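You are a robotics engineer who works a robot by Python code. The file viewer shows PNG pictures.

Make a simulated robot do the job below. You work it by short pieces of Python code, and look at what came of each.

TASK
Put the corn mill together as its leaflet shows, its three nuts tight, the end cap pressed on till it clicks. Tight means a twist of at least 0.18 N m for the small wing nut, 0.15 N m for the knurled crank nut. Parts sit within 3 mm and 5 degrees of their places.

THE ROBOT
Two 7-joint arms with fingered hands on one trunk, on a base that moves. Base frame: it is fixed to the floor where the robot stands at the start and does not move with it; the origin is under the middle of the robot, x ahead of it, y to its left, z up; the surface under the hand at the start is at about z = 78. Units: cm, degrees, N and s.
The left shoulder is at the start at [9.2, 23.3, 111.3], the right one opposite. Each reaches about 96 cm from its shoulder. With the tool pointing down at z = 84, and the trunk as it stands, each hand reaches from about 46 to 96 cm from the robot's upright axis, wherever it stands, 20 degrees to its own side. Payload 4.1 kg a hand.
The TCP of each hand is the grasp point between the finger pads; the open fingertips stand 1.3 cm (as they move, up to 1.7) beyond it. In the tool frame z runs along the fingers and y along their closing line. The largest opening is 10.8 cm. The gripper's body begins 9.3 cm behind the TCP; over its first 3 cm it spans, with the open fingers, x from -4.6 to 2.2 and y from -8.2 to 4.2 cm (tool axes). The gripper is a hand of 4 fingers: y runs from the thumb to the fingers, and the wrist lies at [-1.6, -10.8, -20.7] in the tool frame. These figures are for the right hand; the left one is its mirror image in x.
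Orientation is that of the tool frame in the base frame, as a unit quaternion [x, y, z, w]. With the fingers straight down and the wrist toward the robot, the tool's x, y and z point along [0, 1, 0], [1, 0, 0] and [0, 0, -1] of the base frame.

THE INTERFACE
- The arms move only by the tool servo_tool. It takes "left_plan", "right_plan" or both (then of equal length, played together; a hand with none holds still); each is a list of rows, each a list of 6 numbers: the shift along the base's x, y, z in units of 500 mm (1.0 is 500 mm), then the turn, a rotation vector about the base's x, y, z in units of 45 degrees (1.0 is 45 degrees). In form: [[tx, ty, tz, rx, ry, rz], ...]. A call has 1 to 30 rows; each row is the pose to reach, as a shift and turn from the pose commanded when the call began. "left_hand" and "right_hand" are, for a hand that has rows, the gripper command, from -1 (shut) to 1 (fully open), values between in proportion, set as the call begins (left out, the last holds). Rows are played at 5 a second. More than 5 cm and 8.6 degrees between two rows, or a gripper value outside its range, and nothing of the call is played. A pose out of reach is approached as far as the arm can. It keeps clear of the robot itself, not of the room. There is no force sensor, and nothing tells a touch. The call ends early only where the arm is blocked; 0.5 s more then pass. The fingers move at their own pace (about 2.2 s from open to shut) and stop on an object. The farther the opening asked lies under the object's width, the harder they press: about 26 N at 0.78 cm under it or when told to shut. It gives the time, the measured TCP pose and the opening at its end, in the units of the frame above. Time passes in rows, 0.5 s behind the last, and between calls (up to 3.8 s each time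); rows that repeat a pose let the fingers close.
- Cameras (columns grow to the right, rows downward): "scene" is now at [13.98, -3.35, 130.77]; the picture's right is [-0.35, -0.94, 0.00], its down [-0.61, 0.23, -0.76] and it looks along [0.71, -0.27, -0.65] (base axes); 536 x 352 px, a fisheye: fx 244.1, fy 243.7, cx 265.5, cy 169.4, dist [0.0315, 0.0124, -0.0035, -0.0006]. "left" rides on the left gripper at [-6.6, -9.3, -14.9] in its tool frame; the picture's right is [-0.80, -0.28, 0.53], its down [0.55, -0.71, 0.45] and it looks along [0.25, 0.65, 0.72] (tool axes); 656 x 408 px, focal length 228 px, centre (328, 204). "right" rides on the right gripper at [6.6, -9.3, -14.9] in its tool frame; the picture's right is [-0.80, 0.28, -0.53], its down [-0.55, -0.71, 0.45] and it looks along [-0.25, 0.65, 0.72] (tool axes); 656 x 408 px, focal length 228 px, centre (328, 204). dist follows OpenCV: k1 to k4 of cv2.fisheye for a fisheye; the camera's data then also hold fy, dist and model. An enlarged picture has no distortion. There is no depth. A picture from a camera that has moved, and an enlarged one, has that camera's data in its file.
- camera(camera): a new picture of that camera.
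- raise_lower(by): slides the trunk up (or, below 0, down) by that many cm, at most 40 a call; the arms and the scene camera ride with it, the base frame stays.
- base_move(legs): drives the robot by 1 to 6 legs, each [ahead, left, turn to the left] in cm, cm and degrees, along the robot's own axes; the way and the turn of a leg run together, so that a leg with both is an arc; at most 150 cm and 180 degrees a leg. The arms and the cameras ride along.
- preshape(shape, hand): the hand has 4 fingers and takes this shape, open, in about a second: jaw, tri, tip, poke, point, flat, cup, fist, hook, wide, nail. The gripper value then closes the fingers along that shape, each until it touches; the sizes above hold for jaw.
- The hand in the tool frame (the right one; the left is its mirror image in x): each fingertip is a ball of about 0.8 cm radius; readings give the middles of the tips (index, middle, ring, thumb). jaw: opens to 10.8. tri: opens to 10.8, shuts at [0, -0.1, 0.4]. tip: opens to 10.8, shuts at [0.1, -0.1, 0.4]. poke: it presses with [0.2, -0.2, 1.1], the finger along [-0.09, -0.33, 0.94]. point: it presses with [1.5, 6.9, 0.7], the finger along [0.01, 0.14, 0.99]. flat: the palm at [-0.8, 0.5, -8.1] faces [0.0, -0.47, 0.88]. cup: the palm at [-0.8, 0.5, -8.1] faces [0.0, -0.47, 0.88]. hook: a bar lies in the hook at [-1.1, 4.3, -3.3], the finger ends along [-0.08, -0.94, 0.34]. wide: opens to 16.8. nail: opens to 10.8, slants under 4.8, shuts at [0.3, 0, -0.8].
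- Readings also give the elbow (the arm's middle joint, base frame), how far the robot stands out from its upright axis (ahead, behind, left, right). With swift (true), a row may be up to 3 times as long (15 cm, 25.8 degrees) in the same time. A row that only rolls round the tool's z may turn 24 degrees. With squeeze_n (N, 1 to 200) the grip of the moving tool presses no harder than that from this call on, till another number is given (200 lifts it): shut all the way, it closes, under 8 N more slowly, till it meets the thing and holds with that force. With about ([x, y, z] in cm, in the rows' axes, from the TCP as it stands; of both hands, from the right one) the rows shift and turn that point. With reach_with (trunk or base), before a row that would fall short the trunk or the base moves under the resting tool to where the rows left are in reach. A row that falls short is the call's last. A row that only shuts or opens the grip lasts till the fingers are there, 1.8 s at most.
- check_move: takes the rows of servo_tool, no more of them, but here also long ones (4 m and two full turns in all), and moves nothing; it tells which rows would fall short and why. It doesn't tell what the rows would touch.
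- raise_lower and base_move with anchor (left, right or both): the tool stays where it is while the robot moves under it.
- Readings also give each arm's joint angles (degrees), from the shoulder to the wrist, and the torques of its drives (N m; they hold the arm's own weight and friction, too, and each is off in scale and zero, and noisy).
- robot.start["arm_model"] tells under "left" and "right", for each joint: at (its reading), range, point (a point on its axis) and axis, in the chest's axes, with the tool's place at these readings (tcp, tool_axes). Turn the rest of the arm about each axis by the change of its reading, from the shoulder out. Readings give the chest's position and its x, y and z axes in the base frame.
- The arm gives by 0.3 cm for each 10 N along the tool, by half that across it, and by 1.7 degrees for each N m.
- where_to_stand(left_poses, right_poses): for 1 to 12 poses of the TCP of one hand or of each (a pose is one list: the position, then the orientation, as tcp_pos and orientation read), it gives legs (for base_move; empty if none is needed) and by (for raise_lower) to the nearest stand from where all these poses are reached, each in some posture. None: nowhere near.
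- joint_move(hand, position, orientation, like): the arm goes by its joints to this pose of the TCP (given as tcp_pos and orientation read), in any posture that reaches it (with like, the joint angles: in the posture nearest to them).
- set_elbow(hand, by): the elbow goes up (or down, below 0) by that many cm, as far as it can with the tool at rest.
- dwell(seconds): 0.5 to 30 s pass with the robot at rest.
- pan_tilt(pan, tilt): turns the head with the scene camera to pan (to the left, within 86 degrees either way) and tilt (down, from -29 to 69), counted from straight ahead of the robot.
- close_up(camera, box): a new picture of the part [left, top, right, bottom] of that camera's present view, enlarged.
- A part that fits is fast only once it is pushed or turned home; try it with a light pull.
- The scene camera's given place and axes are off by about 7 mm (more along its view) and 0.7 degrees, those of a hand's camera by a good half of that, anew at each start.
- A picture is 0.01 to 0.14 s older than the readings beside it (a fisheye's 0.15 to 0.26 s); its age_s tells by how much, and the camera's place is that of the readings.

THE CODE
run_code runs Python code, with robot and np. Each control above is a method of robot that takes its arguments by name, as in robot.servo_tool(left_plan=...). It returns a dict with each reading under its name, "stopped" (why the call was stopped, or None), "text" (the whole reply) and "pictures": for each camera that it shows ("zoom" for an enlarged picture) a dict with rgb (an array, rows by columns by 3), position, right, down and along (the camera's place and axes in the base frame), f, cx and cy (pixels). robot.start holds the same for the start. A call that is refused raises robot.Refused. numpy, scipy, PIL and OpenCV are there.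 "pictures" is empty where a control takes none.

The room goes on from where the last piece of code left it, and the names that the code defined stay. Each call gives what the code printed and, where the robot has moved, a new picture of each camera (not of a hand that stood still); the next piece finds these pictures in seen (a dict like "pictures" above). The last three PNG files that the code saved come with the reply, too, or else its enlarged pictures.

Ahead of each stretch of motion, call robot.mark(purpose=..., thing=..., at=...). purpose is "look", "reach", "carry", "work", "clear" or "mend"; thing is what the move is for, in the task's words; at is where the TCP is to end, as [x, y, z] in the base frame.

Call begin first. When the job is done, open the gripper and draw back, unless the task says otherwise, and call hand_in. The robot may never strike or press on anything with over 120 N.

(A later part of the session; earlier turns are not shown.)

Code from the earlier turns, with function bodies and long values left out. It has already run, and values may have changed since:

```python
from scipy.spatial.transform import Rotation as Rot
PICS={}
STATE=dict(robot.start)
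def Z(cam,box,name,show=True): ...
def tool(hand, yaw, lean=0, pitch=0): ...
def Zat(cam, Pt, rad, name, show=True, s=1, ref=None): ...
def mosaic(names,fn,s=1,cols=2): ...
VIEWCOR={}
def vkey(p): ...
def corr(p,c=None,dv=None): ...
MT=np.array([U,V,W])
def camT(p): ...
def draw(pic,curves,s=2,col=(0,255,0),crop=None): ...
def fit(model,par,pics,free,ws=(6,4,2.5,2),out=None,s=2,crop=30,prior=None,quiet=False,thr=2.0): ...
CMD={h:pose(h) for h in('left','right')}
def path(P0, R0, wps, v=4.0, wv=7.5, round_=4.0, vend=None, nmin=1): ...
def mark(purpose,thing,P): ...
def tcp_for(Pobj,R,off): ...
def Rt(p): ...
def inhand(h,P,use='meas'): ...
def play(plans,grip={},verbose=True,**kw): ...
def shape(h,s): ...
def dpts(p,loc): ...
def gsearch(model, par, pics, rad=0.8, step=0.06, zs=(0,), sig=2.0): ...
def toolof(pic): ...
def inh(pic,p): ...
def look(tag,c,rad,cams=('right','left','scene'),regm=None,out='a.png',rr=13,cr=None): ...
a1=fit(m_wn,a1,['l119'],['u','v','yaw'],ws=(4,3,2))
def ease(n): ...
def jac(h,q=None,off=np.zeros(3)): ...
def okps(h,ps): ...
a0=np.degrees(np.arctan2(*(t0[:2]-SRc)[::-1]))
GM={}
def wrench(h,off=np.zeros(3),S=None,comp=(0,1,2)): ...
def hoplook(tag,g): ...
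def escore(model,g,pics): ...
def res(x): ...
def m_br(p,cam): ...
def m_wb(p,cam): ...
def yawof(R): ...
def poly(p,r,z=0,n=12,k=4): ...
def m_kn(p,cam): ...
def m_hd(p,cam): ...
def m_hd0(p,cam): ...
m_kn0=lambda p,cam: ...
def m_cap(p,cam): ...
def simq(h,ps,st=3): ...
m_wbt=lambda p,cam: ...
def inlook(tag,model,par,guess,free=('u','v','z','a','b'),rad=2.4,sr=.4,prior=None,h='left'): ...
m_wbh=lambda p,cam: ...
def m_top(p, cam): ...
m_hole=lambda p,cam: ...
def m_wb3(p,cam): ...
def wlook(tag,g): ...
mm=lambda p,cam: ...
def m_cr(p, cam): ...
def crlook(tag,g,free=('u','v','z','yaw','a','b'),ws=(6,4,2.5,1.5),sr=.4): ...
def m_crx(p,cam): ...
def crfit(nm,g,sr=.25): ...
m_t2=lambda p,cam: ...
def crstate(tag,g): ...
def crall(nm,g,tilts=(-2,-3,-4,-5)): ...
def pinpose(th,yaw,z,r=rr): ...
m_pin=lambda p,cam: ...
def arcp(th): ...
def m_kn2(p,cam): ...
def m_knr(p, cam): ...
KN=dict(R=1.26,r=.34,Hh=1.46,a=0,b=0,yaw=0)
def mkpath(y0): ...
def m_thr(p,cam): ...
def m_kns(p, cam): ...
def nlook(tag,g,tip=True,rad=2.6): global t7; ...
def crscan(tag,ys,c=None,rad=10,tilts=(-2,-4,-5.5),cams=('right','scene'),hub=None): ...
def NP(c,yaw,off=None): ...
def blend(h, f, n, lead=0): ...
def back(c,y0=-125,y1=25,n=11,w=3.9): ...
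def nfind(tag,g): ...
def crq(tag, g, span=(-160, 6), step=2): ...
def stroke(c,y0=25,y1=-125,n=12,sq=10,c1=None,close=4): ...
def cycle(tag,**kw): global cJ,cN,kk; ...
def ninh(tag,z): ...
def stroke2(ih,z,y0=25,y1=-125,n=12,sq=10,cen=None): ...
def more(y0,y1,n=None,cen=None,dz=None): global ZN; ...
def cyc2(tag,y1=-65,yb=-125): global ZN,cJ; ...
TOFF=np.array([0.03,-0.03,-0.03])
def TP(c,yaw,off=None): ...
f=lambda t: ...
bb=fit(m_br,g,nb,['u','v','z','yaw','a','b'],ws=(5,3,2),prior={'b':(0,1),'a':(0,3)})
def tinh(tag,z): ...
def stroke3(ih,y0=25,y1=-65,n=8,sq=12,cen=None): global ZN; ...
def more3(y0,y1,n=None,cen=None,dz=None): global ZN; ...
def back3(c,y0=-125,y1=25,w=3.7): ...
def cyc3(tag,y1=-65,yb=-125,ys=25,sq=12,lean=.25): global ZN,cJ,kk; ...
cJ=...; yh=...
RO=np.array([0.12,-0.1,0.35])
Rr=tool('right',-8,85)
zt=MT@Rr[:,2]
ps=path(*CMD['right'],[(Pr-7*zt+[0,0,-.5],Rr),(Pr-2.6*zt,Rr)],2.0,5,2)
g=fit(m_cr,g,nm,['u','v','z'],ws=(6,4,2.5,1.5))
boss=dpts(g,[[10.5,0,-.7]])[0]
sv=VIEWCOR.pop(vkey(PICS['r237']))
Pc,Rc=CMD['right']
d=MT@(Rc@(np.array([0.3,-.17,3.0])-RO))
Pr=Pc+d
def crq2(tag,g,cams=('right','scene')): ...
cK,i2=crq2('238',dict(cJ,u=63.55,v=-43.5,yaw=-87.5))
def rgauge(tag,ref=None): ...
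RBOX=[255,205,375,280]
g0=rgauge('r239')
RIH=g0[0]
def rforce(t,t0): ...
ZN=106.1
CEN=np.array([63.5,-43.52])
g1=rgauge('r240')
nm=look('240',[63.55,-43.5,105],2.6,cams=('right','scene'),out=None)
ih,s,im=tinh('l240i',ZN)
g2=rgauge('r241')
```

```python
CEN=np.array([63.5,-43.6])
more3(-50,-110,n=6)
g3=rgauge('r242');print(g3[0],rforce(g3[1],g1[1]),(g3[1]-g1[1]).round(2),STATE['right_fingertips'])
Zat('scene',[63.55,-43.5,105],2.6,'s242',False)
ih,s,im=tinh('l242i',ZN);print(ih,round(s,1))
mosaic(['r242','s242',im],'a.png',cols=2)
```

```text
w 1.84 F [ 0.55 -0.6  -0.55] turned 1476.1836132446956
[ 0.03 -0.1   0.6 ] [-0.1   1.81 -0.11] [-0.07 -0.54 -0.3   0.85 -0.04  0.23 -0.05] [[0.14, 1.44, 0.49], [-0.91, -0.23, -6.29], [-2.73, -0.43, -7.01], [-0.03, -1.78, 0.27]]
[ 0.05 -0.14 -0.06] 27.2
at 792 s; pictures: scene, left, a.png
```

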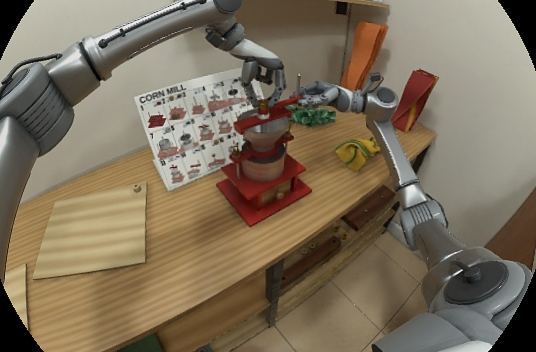

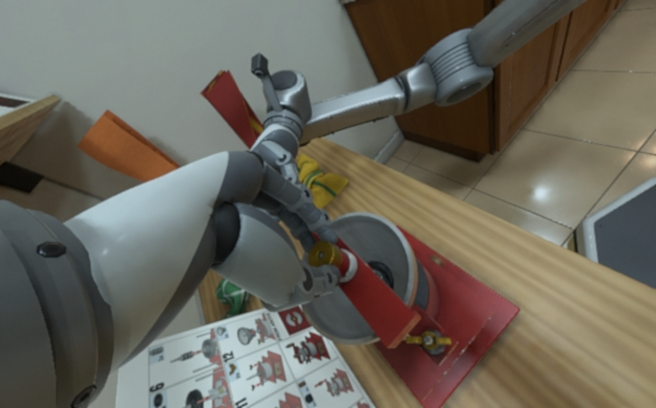

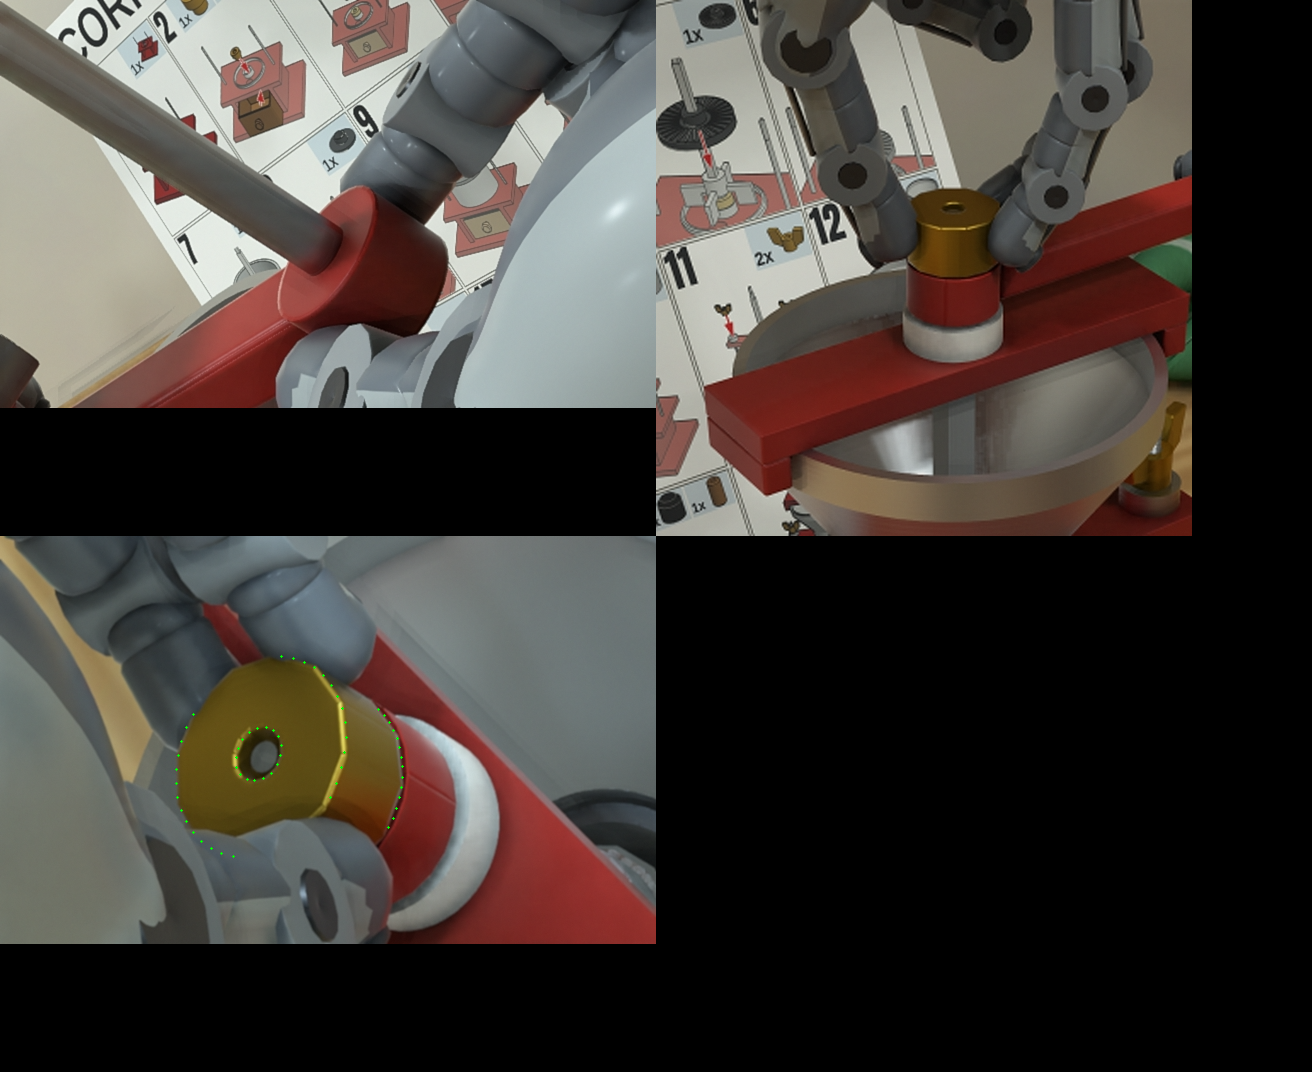

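```python
def nyaw(tag,z=None):
    # heading of the nut's corners against the hand, modulo 30 degrees
    z=ZN if z is None else z;Pt,Rt_=toolof(tag);y=yawof(Rt_);p=corr(tag);c=Pt+MT@(Rt_@TOFF)
    g=dict(KN,u=c[0],v=c[1],z=z,py=y);g['ref']=dict(g);g=gsearch(m_knr,g,[tag],.6,.03);g=fit(m_knr,g,[tag],['u','v'],ws=(5,3,2),quiet=True)
    def mo(q,cam):
        cs=poly(q,q['R'],0,k=6);cs2=poly(q['ref'],q['R'],0,k=6);keep=[]
        for s,s0 in zip(cs,cs2):
            m=s0.mean(0)-[q['ref']['u'],q['ref']['v'],0];a=(np.degrees(np.arctan2(m[1],m[0]))-y+180)%360-180
            if -135<a<20 or 45<a<100: keep.append(s)
        return keep
    sc=[]
    for d in np.arange(0,30,1.):
        q=dict(g,R=1.3,yaw=y+d);q['ref']=dict(q);q=fit(mo,q,[tag],['u','v','R'],ws=(3,1.5),quiet=True);sc.append((escore(mo,q,[tag]),d,q))
    s,d,q=max(sc,key=lambda t:t[0]);q=fit(mo,q,[tag],['u','v','R','yaw'],ws=(2,1.5),quiet=True)
    return (q['yaw']-y)%30,s,draw(tag,mo(q,camT(p)),1)
print([np.round(nyaw(n,106.08)[:2],1) for n in ('l240i','l242i')])
ZN=106.05
back3(np.r_[CEN,ZN],y0=-110,y1=25)
g1=rgauge('r243');print('free',g1[0],rforce(g1[1],g0[1]))
nm=look('243',[63.55,-43.5,105],2.6,cams=('right','scene'),out=None)
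ih,s,im=tinh('l243i',ZN);print(ih,round(s,1));assert s>17 and np.hypot(*(ih-TOFF)[:2])<.6
a0=nyaw('l243i');
stroke3(ih,y0=25,y1=-45,n=8,sq=16)
g2=rgauge('r244');print(g2[0],rforce(g2[1],g1[1]),(g2[1]-g1[1]).round(2),STATE['right_fingertips'])
ih,s,im=tinh('l244i',ZN);a1=nyaw('l244i');print(ih,'corner',a0[:2],a1[:2])
mosaic(['r243','r244',a0[2],a1[2]],'a.png',cols=2)
```

```text
Traceback (most recent call last):
  File "code399", line 16, in <module>
    print([np.round(nyaw(n,106.08)[:2],1) for n in ('l240i','l242i')])
                    ~~~~^^^^^^^^^^
  File "code399", line 13, in nyaw
    q=dict(g,R=1.3,yaw=y+d);q['ref']=dict(q);q=fit(mo,q,[tag],['u','v','R'],ws=(3,1.5),quiet=True);sc.append((escore(mo,q,[tag]),d,q))
                                               ~~~^^^^^^^^^^^^^^^^^^^^^^^^^^^^^^^^^^^^^^^^^^^^^^^^
  File "code15", line 47, in fit
    x0=np.array([par[k] for k in free],float);so=least_squares(res,x0,loss='soft_l1',f_scale=.5,max_nfev=20);par.update(zip(free,map(float,so.x)))
                                                 ~~~~~~~~~~~~~^^^^^^^^^^^^^^^^^^^^^^^^^^^^^^^^^^^^^^^^^^^^^^
  File "code15", line 43, in res
    r=[((pj(p,np.vstack(model(pp,camT(p))))-E)*N).sum(1)*ok for p,(E,N,ok) in zip(ps,data)]
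         ~~~~~~~~~~~~~~~~~~~~~~~~~~~~~~~~~~^~
ValueError: operands could not be broadcast together with shapes (36,2) (42,2)
at 792 s; pictures: none, as the robot has not moved
```

```python
def nyaw(tag,z=None):
    z=ZN if z is None else z;Pt,Rt_=toolof(tag);y=yawof(Rt_);p=corr(tag);c=Pt+MT@(Rt_@TOFF)
    g=dict(KN,u=c[0],v=c[1],z=z,py=y);g['ref']=dict(g);g=gsearch(m_knr,g,[tag],.6,.03);g=fit(m_knr,g,[tag],['u','v'],ws=(5,3,2),quiet=True)
    def mo(q,cam):
        cs=poly(q,q['R'],0,k=6);return [s for i,s in enumerate(cs) if -140.3<(q['d']+15+30*i+180)%360-180<20.3 or 45.3<(q['d']+15+30*i+180)%360-180<100.3]
    sc=[]
    for d in np.arange(0,30,1.5):
        q=dict(g,R=1.3,yaw=y+d,d=d);q=fit(mo,q,[tag],['u','v','R'],ws=(3,1.5),quiet=True);sc.append((escore(mo,q,[tag]),d,q))
    s,d,q=max(sc,key=lambda t:t[0]);q=fit(mo,q,[tag],['u','v','R','yaw'],ws=(2,1.5),quiet=True)
    return (q['yaw']-y)%30,s,draw(tag,mo(q,camT(p)),1)
print([np.round(nyaw(n,106.08)[:2],1) for n in ('l240i','l242i')])
ZN=106.05
back3(np.r_[CEN,ZN],y0=-110,y1=25)
g1=rgauge('r243');print('free',g1[0],rforce(g1[1],g0[1]))
nm=look('243',[63.55,-43.5,105],2.6,cams=('right','scene'),out=None)
ih,s,im=tinh('l243i',ZN);print(ih,round(s,1));assert s>17 and np.hypot(*(ih-TOFF)[:2])<.6
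a0=nyaw('l243i');
stroke3(ih,y0=25,y1=-45,n=8,sq=16)
g2=rgauge('r244');print(g2[0],rforce(g2[1],g1[1]),(g2[1]-g1[1]).round(2),STATE['right_fingertips'])
ih,s,im=tinh('l244i',ZN);a1=nyaw('l244i');print(ih,'corner',a0[:2],a1[:2])
mosaic(['r243','r244',a0[2],a1[2]],'a.png',cols=2)
```

```text
[array([24.2, 28.5]), array([29.3, 28.7])]
free [ 0.03 -0.09  0.48] [-0.55  1.58  0.02]
r243 [-0.   -0.19 -0.03 -0.09  0.19  0.05] s243 [-0.19 -0.04 -0.11 -0.09  0.06  0.02] 
[ 0.13 -0.17 -0.15] 28.3
shift [-0.16  0.03] w 1.82 F [ 0.62 -1.75  2.19] turned 1546.1836132446956
[ 0.06 -0.1   0.51] [-0.62  0.56 -0.15] [ 0.05  0.54 -0.13  0.45 -0.01  0.2   0.05] [[0.21, 1.4, 0.49], [-0.91, -0.23, -6.29], [-2.73, -0.43, -7.01], [-0.03, -1.78, 0.27]]
[ 0.12 -0.06 -0.14] corner (np.float64(14.266790077122717), np.float64(28.054536244690283)) (np.float64(22.48882451033056), np.float64(29.116623351589688))
at 799 s; pictures: scene, left, a.png
```

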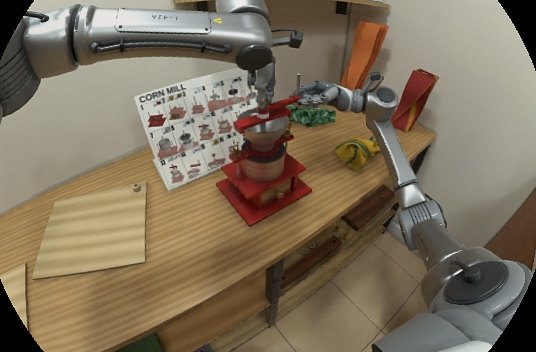

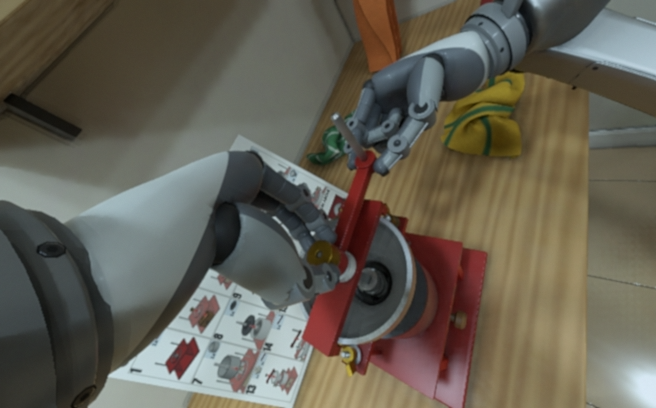

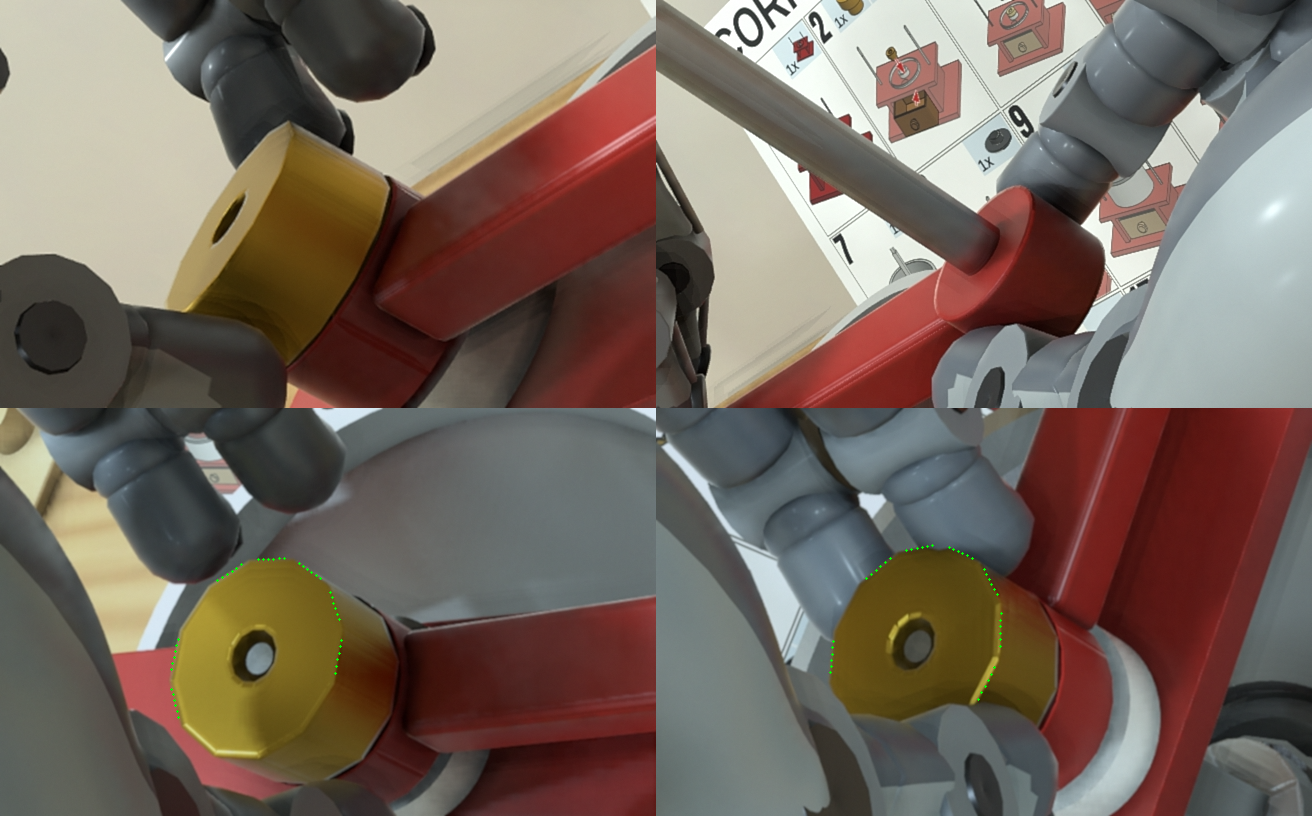

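```python
def step(y0,y1,tag,dz=None):
    more3(y0,y1,n=4,dz=dz)
    g=rgauge('r'+tag);ih,s,im=tinh('l'+tag+'i',ZN);a=nyaw('l'+tag+'i')
    print(tag,'boss',g[0],'Fr',rforce(g[1],g1[1]),'dq',(g[1]-g1[1]).round(2),'tips',STATE['right_fingertips'][0],STATE['right_fingertips'][3]);print('   nut',ih,'corner %.1f (%.0f)'%a[:2],'Lres',wrench('left')[1])
    return g,a
g3,a2=step(-45,-80,'245')
if abs(g3[0][1]-g1[0][1])<.08: g4,a3=step(-80,-115,'246')
Zat('scene',[63.55,-43.5,105],2.6,'s246',False)
mosaic(['r245',a2[2],a3[2],'s246'],'a.png',cols=2)
```

```text
w 1.81 F [ 0.73 -2.13  2.12] turned 1581.1836132446956
245 boss [ 0.03 -0.06  0.55] Fr [-0.52  0.89 -0.07] dq [ 0.49  0.41 -0.07  0.51 -0.01  0.22 -0.04] tips [0.21, 1.4, 0.49] [-0.03, -1.78, 0.27]
   nut [ 0.11 -0.06 -0.14] corner 22.7 (29) Lres [ 1.25  0.27  1.18 -0.71 -0.35  0.62  0.04]
w 1.82 F [ 0.36 -2.05  2.62] turned 1616.1836132446956
246 boss [ 0.04 -0.07  0.49] Fr [-0.12  2.23  0.11] dq [ 0.68 -0.27 -0.59  0.77  0.01  0.29 -0.02] tips [0.2, 1.36, 0.5] [-0.03, -1.78, 0.27]
   nut [ 0.12 -0.04 -0.08] corner 22.9 (29) Lres [ 1.77 -0.01  1.26 -0.6   0.06  0.67 -0.07]
at 802 s; pictures: scene, left, a.png
```

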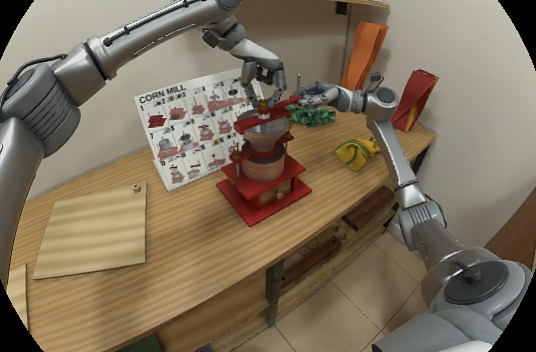

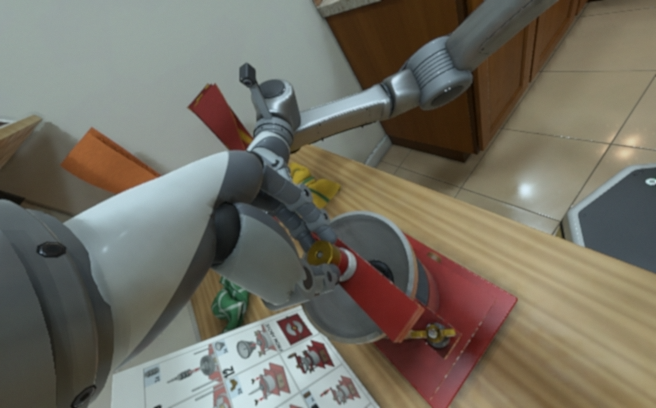

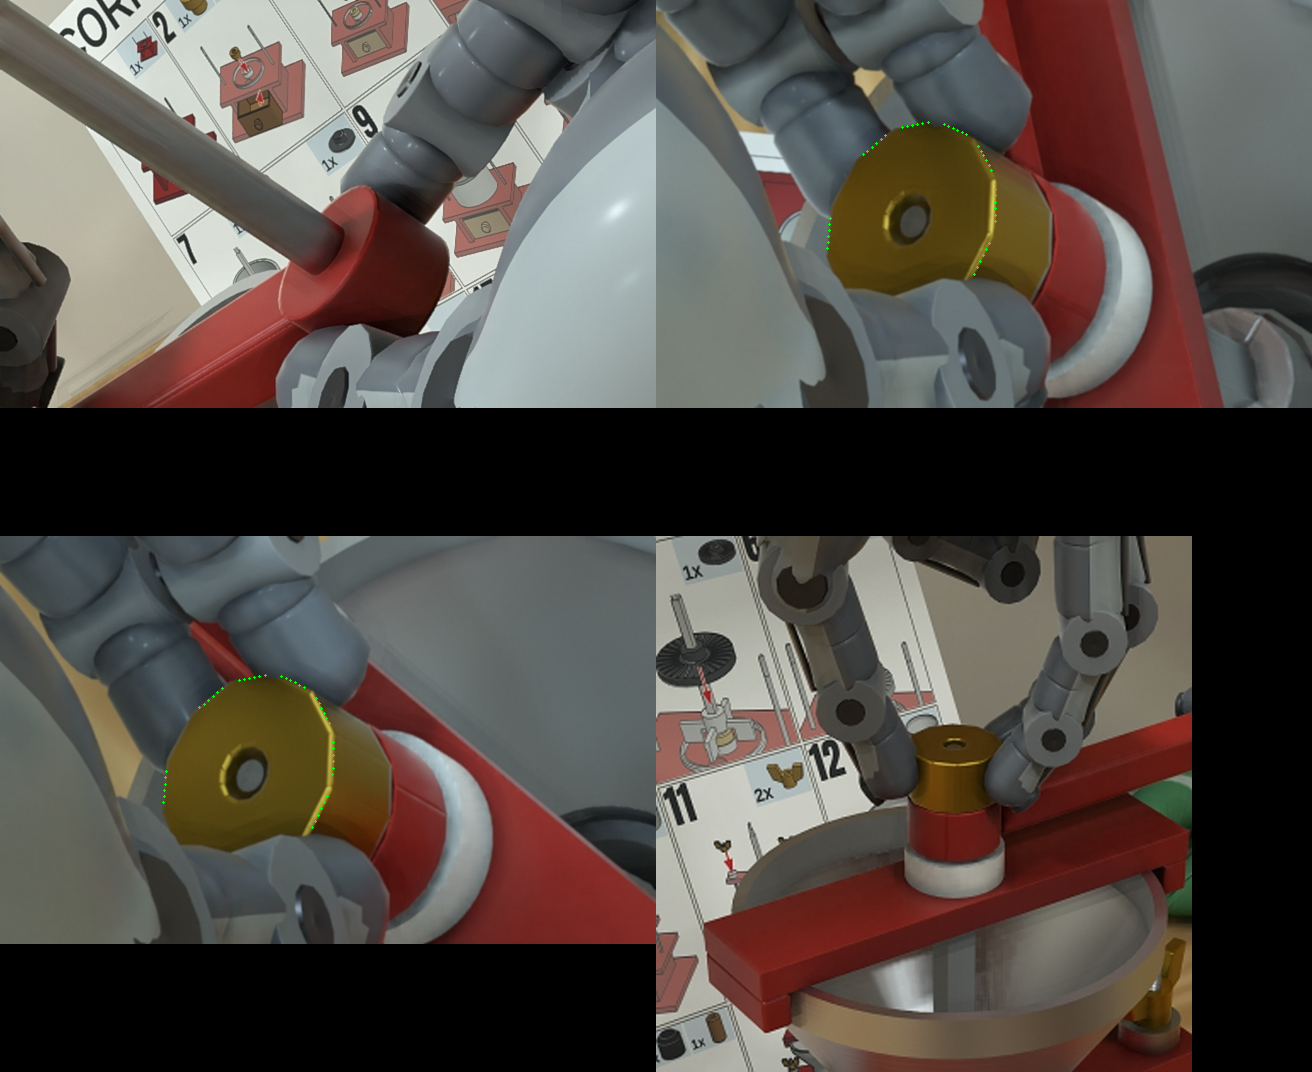

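```python
CEN=np.array([63.52,-43.52]);ZN=105.98
back3(np.r_[CEN,ZN],y0=-115,y1=25)
g1=rgauge('r247');print('free',g1[0],rforce(g1[1],g0[1]))
nm=look('247',[63.55,-43.5,105],2.6,cams=('right','scene'),out=None)
ih,s,im=tinh('l247i',ZN);print(ih,round(s,1));assert s>17 and np.hypot(*(ih-TOFF)[:2])<.6
a0=nyaw('l247i');print('corner',a0[:2])
Pc,Rc=CMD['left'];d=MT@(Rc@(ih-TOFF));d[2]=0
play({'left':[(Pc+d*t,Rc) for t in(.6,1,1,1,1)]},{'left':0},squeeze_n=22,verbose=False)
CEN=(Pc+d+MT@(Rc@TOFF))[:2]*.5+CEN*.5
ih,s,im=tinh('l248i',ZN);a1=nyaw('l248i');print(ih,'corner',a1[:2]);g1=rgauge('r248');print(g1[0],wrench('left'))
g3,a2=step(25,-5,'249',dz=0)
mosaic(['r247','s247',a1[2],a2[2]],'a.png',cols=2)
```

```text
free [ 0.02 -0.06  0.61] [-1.15  0.56 -0.38]
r247 [ 0.01 -0.12  0.05 -0.01  0.18 -0.02] s247 [-0.12 -0.07 -0.1  -0.08  0.02  0.05] 
[ 0.13 -0.15 -0.08] 27.7
corner (np.float64(3.506538371208194), np.float64(28.614800376793905))
[ 0.02 -0.13 -0.16] corner (np.float64(4.192575789584392), np.float64(28.27142592368053))
[ 0.05 -0.14  0.44] (array([-0.39,  0.22,  1.14]), array([ 0.81,  0.88, -0.01, -0.21, -0.06, -0.04, -0.04]))
w 1.69 F [-1.03  0.44  0.82] turned 1646.1836132446956
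249 boss [ 0.04 -0.14  0.44] Fr [-0.75 -1.42 -0.65] dq [-0.92 -0.22  0.25 -0.62 -0.02  0.01 -0.08] tips [0.1, 1.42, 0.51] [-0.03, -1.78, 0.27]
   nut [ 0.01 -0.07 -0.14] corner 6.5 (30) Lres [ 0.5   0.53  0.45  0.19  0.1  -0.03  0.02]
at 809 s; pictures: scene, left, a.png
```

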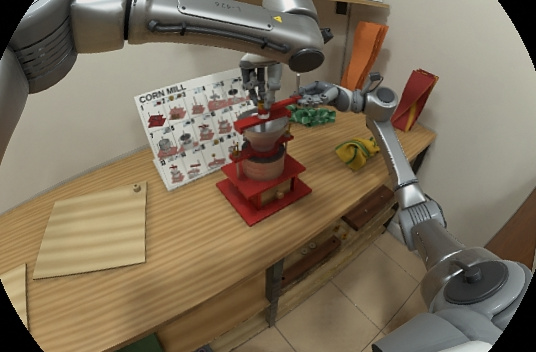

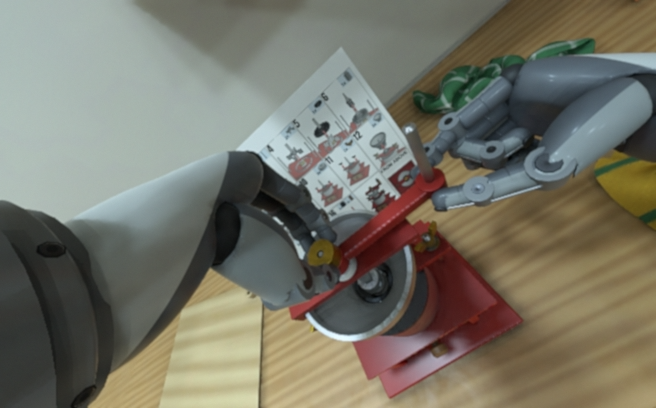

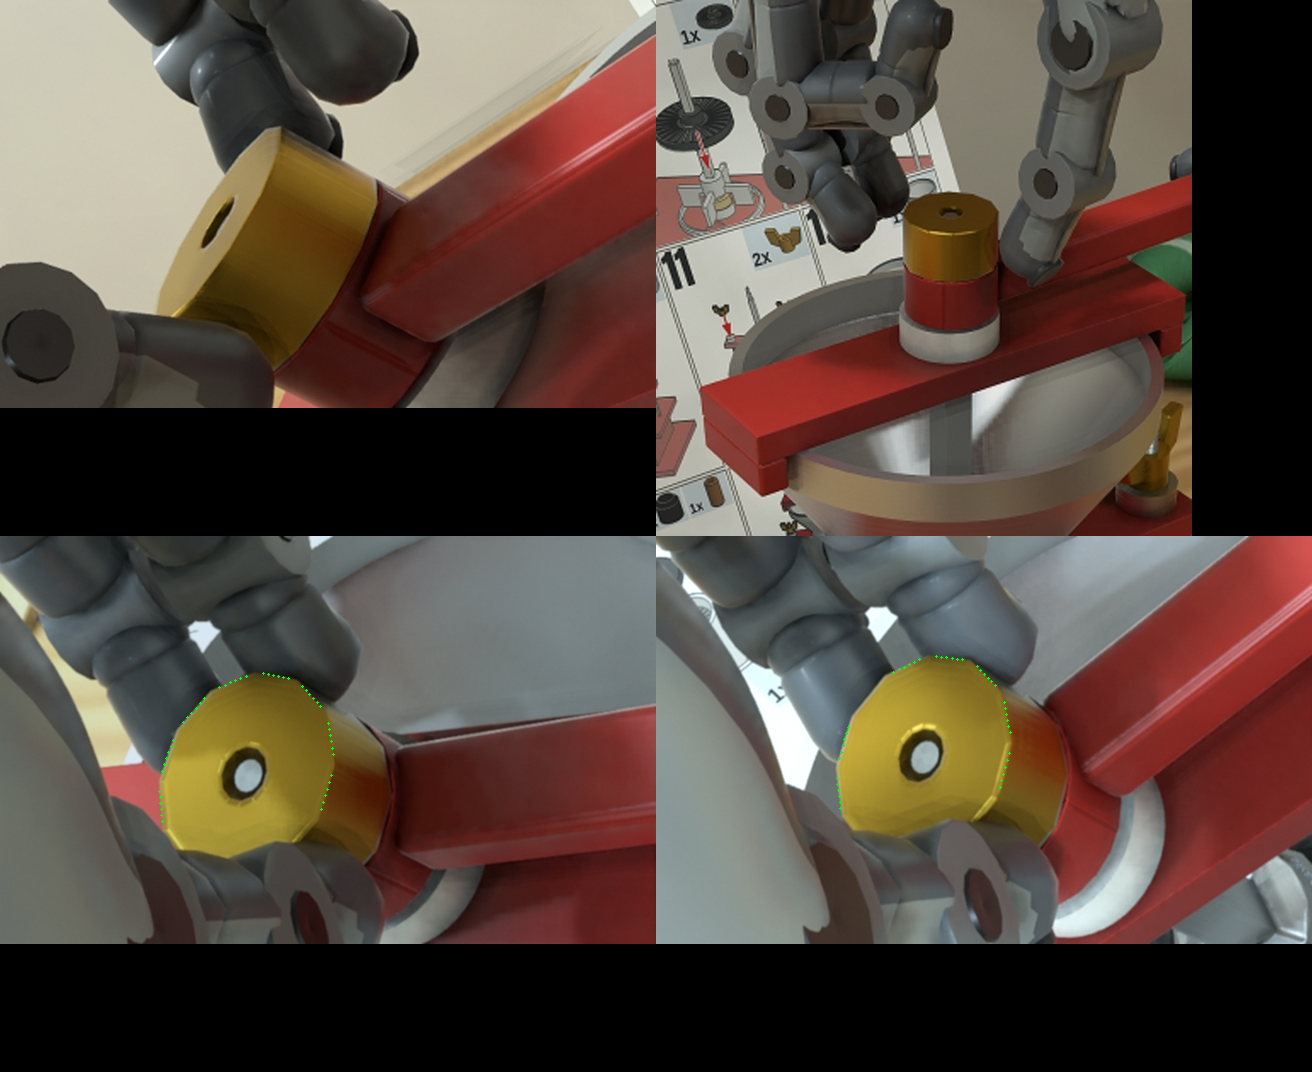

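```python
g4,a3=step(-5,-35,'250',dz=0)
cK2,i2=crq2('250c',cK)
if abs(a3[0]-a2[0])<4: 
    g5,a4=step(-35,-65,'251',dz=0);cK2,i2=crq2('251c',cK)
mosaic(['r250',a3[2]]+i2,'a.png',cols=2)
```

```text
w 1.8 F [-0.83 -0.54  1.68] turned 1676.1836132446956
250 boss [ 0.05 -0.14  0.44] Fr [ 0.33  0.37 -0.61] dq [ 0.04 -0.52 -0.32 -0.29 -0.16  0.06 -0.08] tips [0.1, 1.42, 0.51] [-0.14, -1.85, 0.32]
   nut [ 0.01 -0.08 -0.17] corner 8.6 (30) Lres [ 0.71  0.81  1.1  -0.1  -0.12  0.28  0.06]
r250c [-0.01 -0.12  0.04 -0.    0.31  0.01] s250c [-0.21 -0.03 -0.22 -0.06  0.05  0.01] 
crank {'u': 63.58, 'v': -43.55, 'z': 104.54, 'yaw': -88.78} pitch -0.0 roll 0.1 score 26.3 boss [ 63.81 -54.05 103.84]
w 1.72 F [-1.99 -0.36  1.37] turned 1706.1836132446956
251 boss [ 0.   -0.13  0.51] Fr [ 1.62  0.42 -0.28] dq [ 0.37 -0.71 -0.69 -0.63 -0.19 -0.19 -0.03] tips [0.1, 1.42, 0.51] [-0.14, -1.85, 0.32]
   nut [-0.02 -0.06 -0.19] corner 10.9 (29) Lres [ 0.72 -0.62  1.5   0.53  0.21  0.44 -0.05]
r251c [-0.01  0.03 -0.01 -0.03  0.29  0.03] s251c [-0.15 -0.04 -0.05 -0.04  0.01  0.01] 
crank {'u': 63.67, 'v': -43.56, 'z': 104.54, 'yaw': -89.7} pitch -0.1 roll -0.0 score 26.2 boss [ 63.73 -54.06 103.82]
at 812 s; pictures: scene, left, a.png
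```

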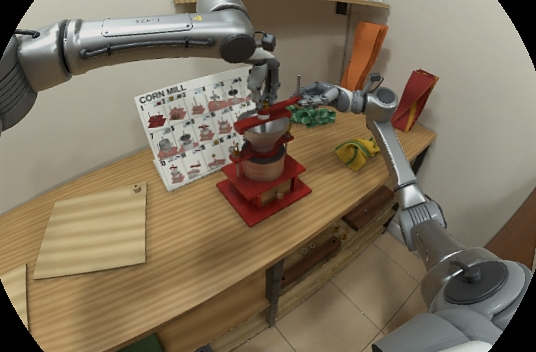

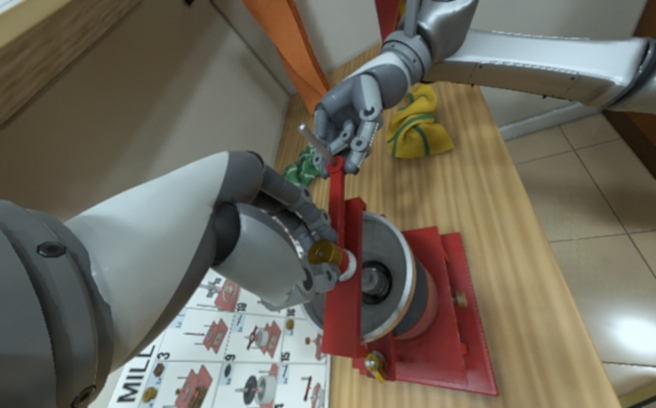

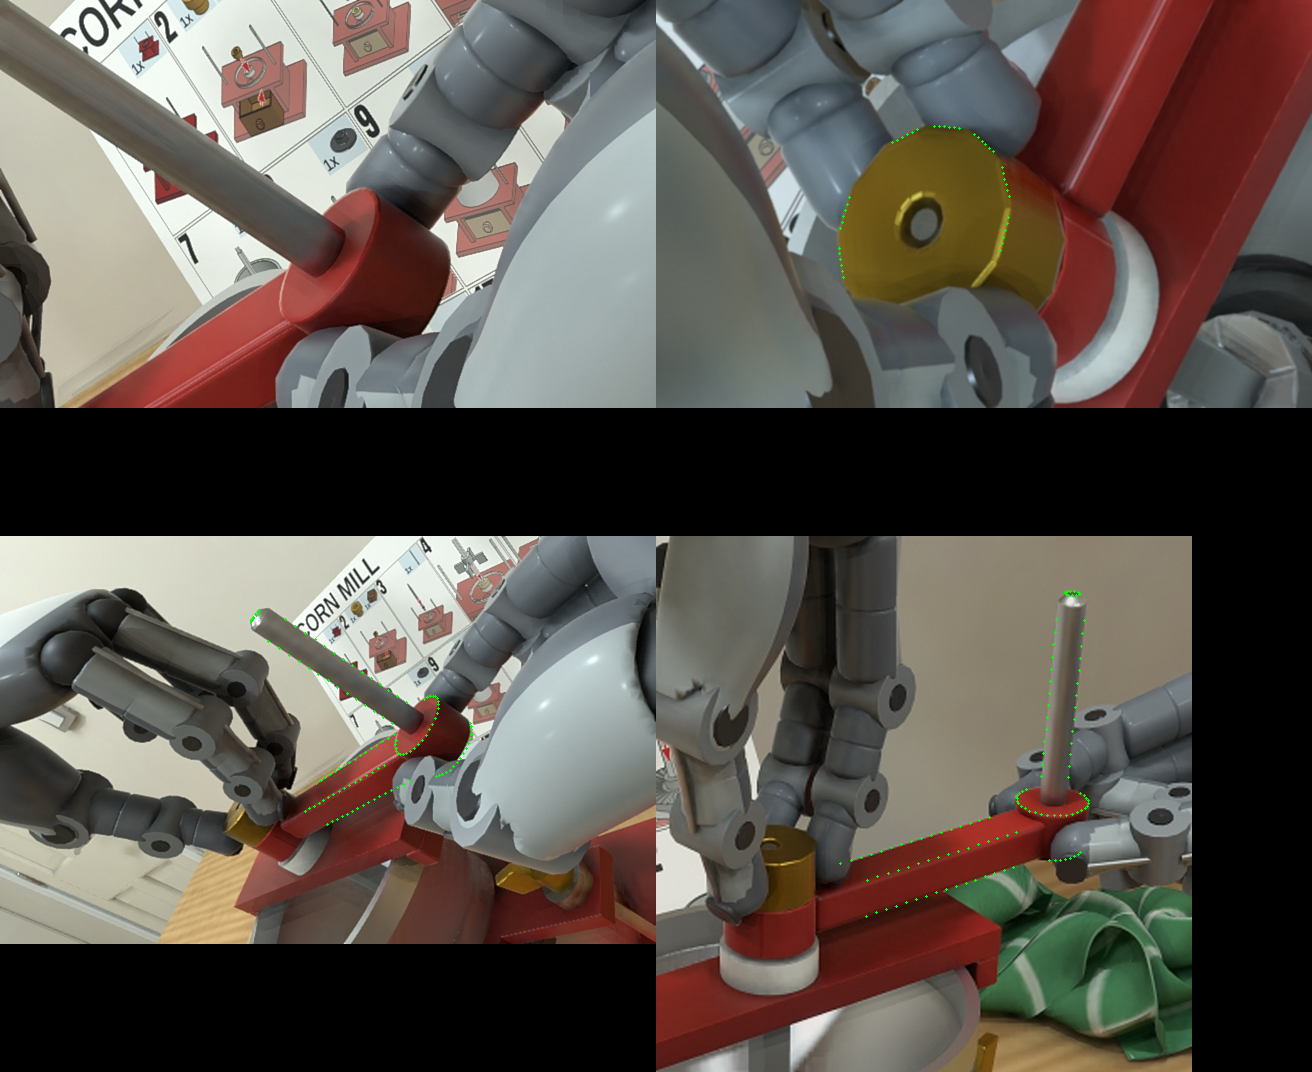

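```python
g6,a5=step(-65,-95,'252',dz=-.02);cK2,i2=crq2('252c',cK)
mosaic(['r252',a5[2]]+i2,'a.png',cols=2)
```

```text
w 1.42 F [-1.81  0.53  1.12] turned 1736.1836132446956
252 boss [ 0.01 -0.26  0.52] Fr [3.14 0.08 0.1 ] dq [-0.38 -0.97 -0.26 -0.27 -0.28 -0.59  0.  ] tips [0.09, 1.24, 0.45] [-0.14, -1.85, 0.32]
   nut [-0.62 -0.03 -0.1 ] corner 7.6 (24) Lres [ 1.4  -1.32  0.64  0.21  0.39 -0.    0.03]
r252c [ 0.02 -0.06  0.07 -0.    0.17  0.01] s252c [-0.24 -0.01 -0.02 -0.02  0.07  0.03] 
crank {'u': 63.06, 'v': -43.5, 'z': 104.55, 'yaw': -86.79} pitch 0.0 roll 1.9 score 26.4 boss [ 63.67 -53.98 103.85]
at 813 s; pictures: scene, left, a.png
```

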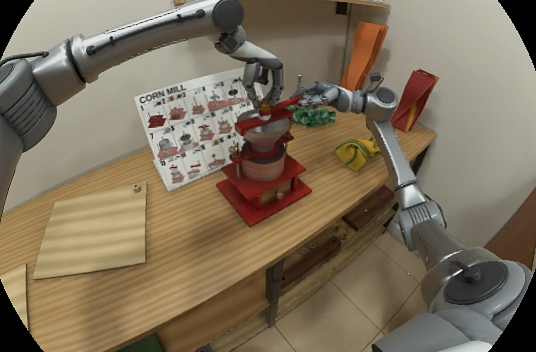

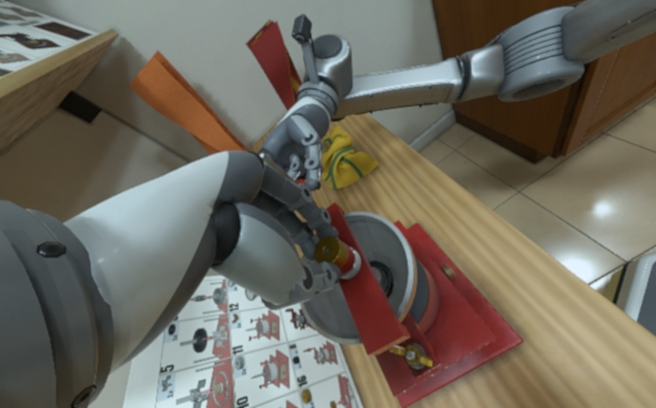

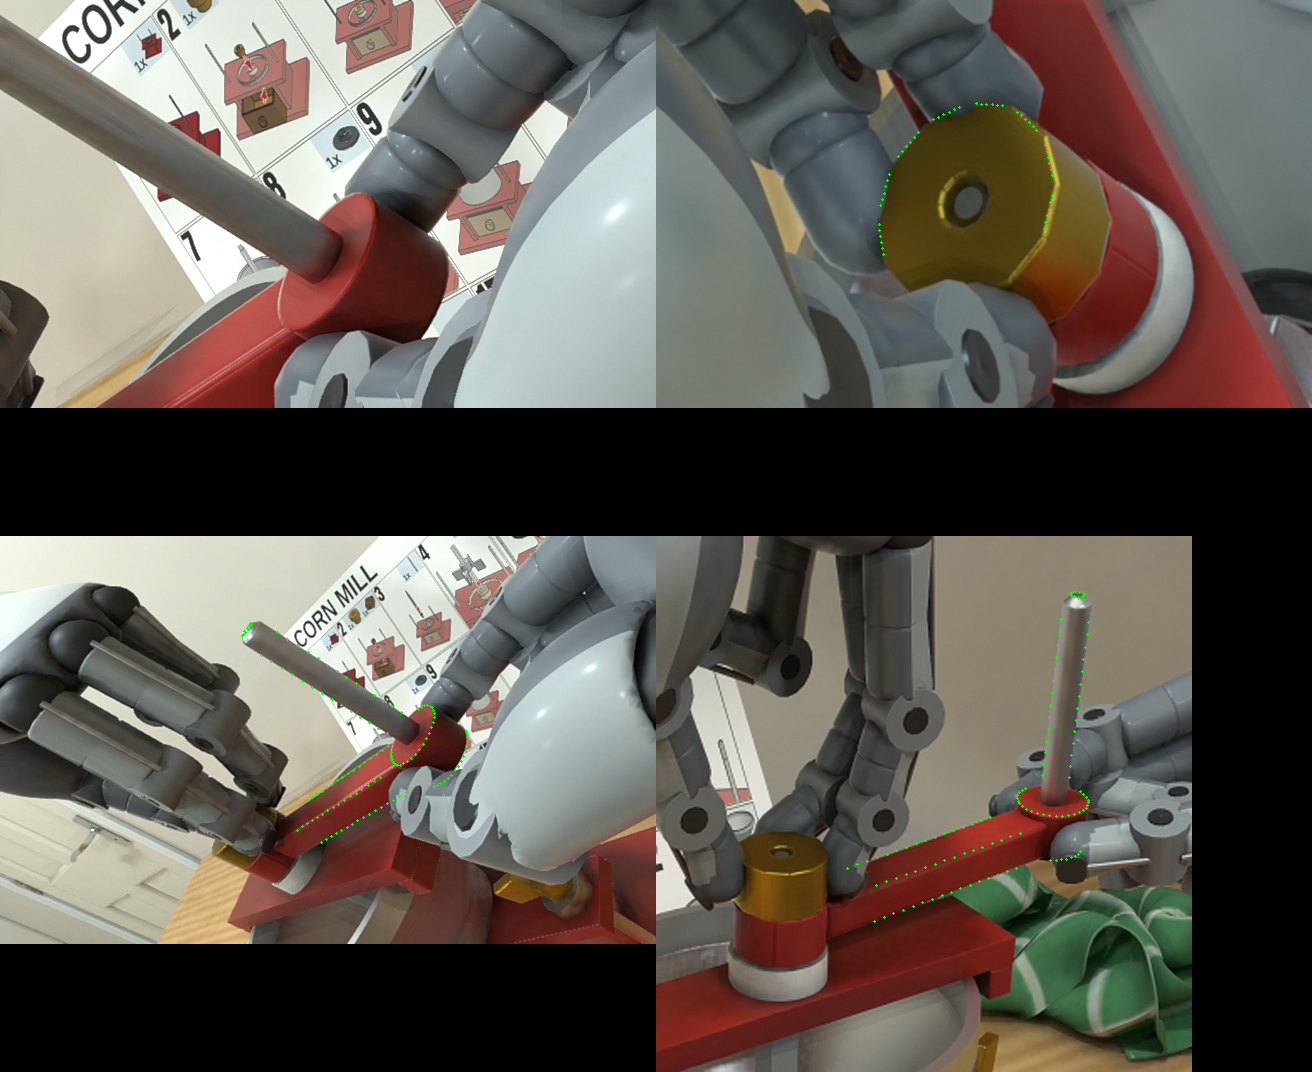

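```python
Pc,Rc=CMD['left'];c_=np.array([63.15,-43.5,106.0])
back3(c_,y0=-95,y1=25,w=4.0)
g1=rgauge('r253');print('free',g1[0],rforce(g1[1],g6[1]),rforce(g1[1],g0[1]))
ih,s,im=tinh('l253i',ZN);print(ih,round(s,1));assert s>17 and np.hypot(*(ih-TOFF)[:2])<.7
Pc,Rc=CMD['left'];d=MT@(Rc@(ih-TOFF));d[2]=0
play({'left':[(Pc+d*t,Rc) for t in(.6,1,1,1,1)]},{'left':0},squeeze_n=26,verbose=False)
cK2,i2=crq2('253c',cK2)
ih,s,im=tinh('l254i',ZN);a1=nyaw('l254i');print(ih,'corner',a1[:2]);g1=rgauge('r254');print(g1[0],wrench('left'))
nb=look('254b',[63.5,-43.5,101.5],9,cams=('right','scene'),out=None)
g=gsearch(m_br,dict(bb,u=63.2,v=-43.5),['s254b'],.6);bb=fit(m_br,g,nb,['u','v','z','yaw'],ws=(5,3,2))
mosaic(i2+[draw(n,m_br(bb,camT(corr(n))),1) for n in nb],'a.png',cols=2)
```

```text
free [ 0.03 -0.2   0.53] [-3.9  -0.21 -0.7 ] [-0.9   1.26 -0.62]
[-0.11 -0.1  -0.15] 26.1
r253c [ 0.02 -0.08 -0.08 -0.01  0.18 -0.03] s253c [-0.18 -0.1  -0.13 -0.11  0.03  0.01] 
crank {'u': 63.42, 'v': -43.56, 'z': 104.54, 'yaw': -87.73} pitch -0.1 roll 0.8 score 25.9 boss [ 63.84 -54.05 103.82]
[ 0.08 -0.05 -0.1 ] corner (np.float64(7.656709253091005), np.float64(26.38577895475426))
[ 0.01 -0.1   0.55] (array([-0.47, -1.81,  0.88]), array([ 1.18,  0.71,  0.4 ,  0.14, -0.07,  0.42,  0.08]))
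r254b [ 0.02 -0.08 -0.08 -0.01  0.19 -0.02] s254b [-0.18 -0.12 -0.13 -0.12  0.02  0.  ] 
{'u': 63.11, 'v': -43.52, 'z': 102.15, 'yaw': 87.88} med px 0.27
at 820 s; pictures: scene, left, a.png
```

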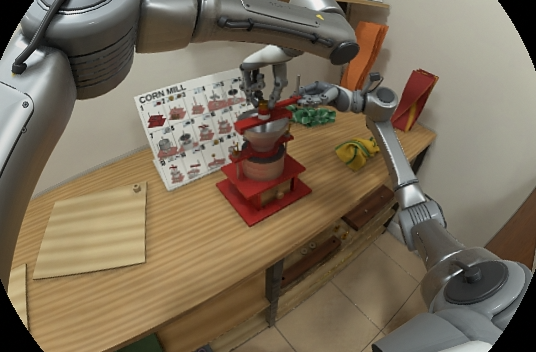

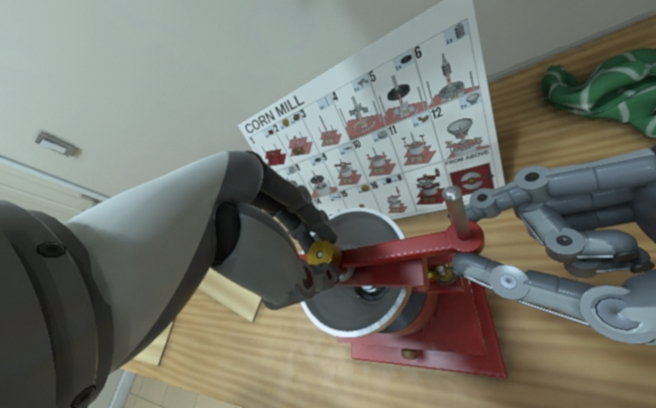

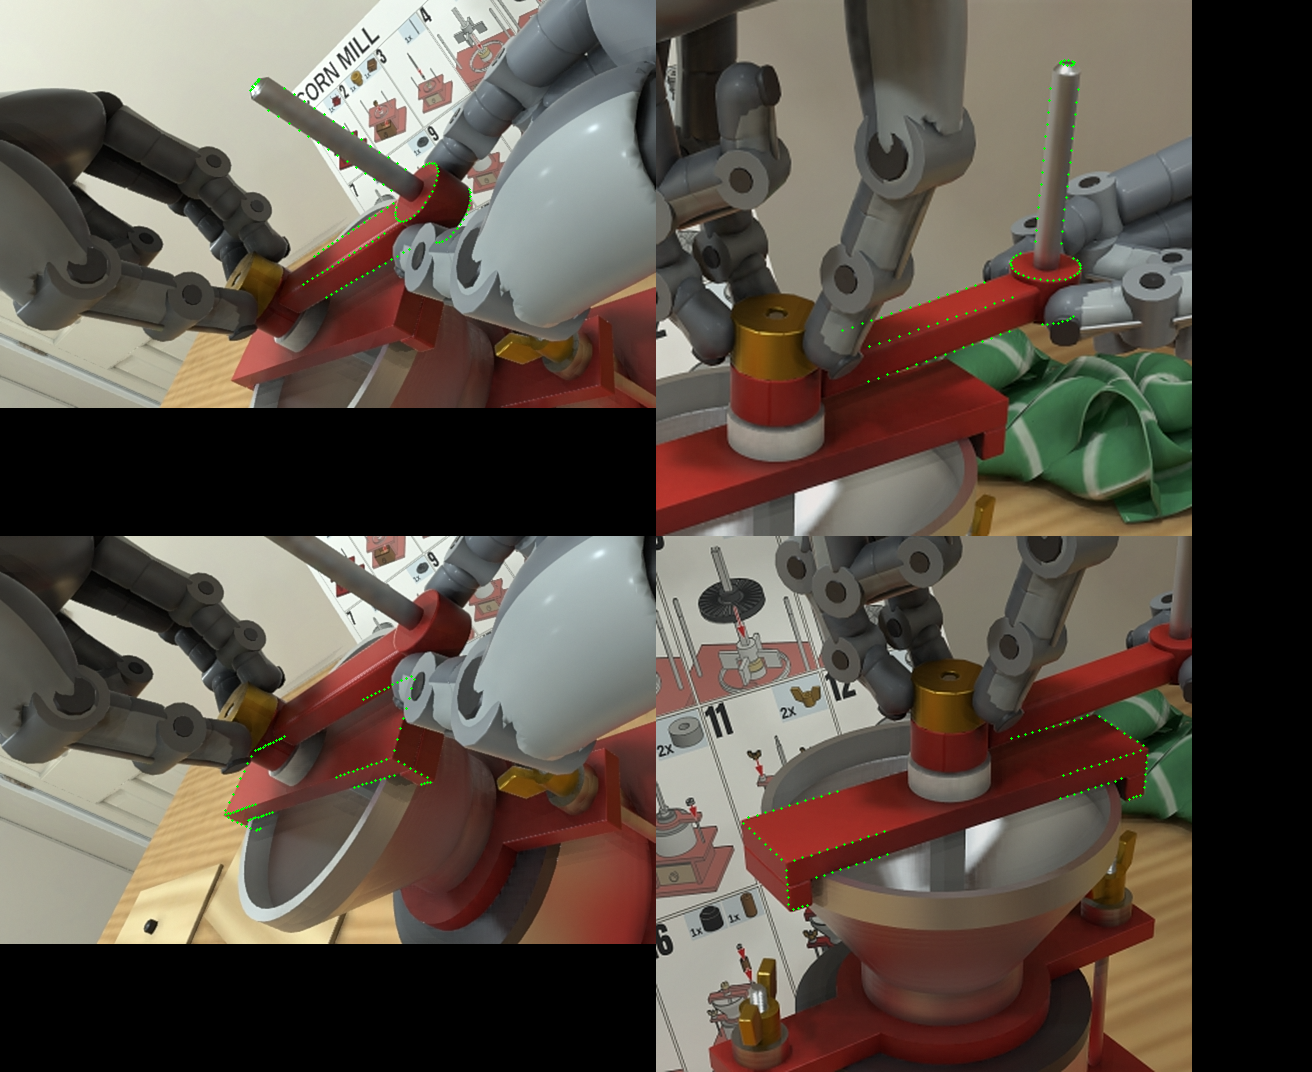

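```python
Pc,Rc=CMD['left'];c_=Pc+MT@(Rc@TOFF);print(c_)
CEN=c_[:2]+[.3,0.03];ZN=c_[2]
more3(25,11,n=4,dz=0)
g=rgauge('r255');ih,s,im=tinh('l255i',ZN);a=nyaw('l255i')
print('boss',g[0],'Fr',rforce(g[1],g1[1]),(g[1]-g1[1]).round(2),'nut',ih,'corner %.1f (%.0f)'%a[:2])
cK2,i2=crq2('255c',cK2)
nb=look('255b',[63.5,-43.5,101.5],9,cams=('right','scene'),out=None)
g_=gsearch(m_br,bb,['s255b'],.5);bb=fit(m_br,g_,nb,['u','v','z','yaw'],ws=(5,3,2))
mosaic(i2+[a[2],draw('s255b',m_br(bb,camT(corr('s255b'))),1)],'a.png',cols=2)
```

```text
[ 63.15 -43.66 106.  ]
w 1.56 F [-2.92  0.61  0.61] turned 1750.1836132446956
boss [ 0.04 -0.18  0.5 ] Fr [ 3.81 -0.45 -0.21] [-0.13  0.25 -0.34 -0.38 -0.49 -0.71  0.1 ] nut [ 0.14  0.04 -0.06] corner 20.6 (27)
r255c [-0.   -0.09 -0.01 -0.03  0.24  0.03] s255c [-0.28 -0.08 -0.14 -0.1   0.08  0.01] 
crank {'u': 63.8, 'v': -43.44, 'z': 104.5, 'yaw': -90.27} pitch 0.2 roll -0.3 score 26.3 boss [ 63.75 -53.94 103.84]
r255b [ 0.   -0.09 -0.01 -0.03  0.23  0.03] s255b [-0.29 -0.08 -0.13 -0.1   0.09  0.01] 
{'u': 63.42, 'v': -43.49, 'z': 102.15, 'yaw': 87.06} med px 0.29
at 821 s; pictures: scene, left, a.png
```

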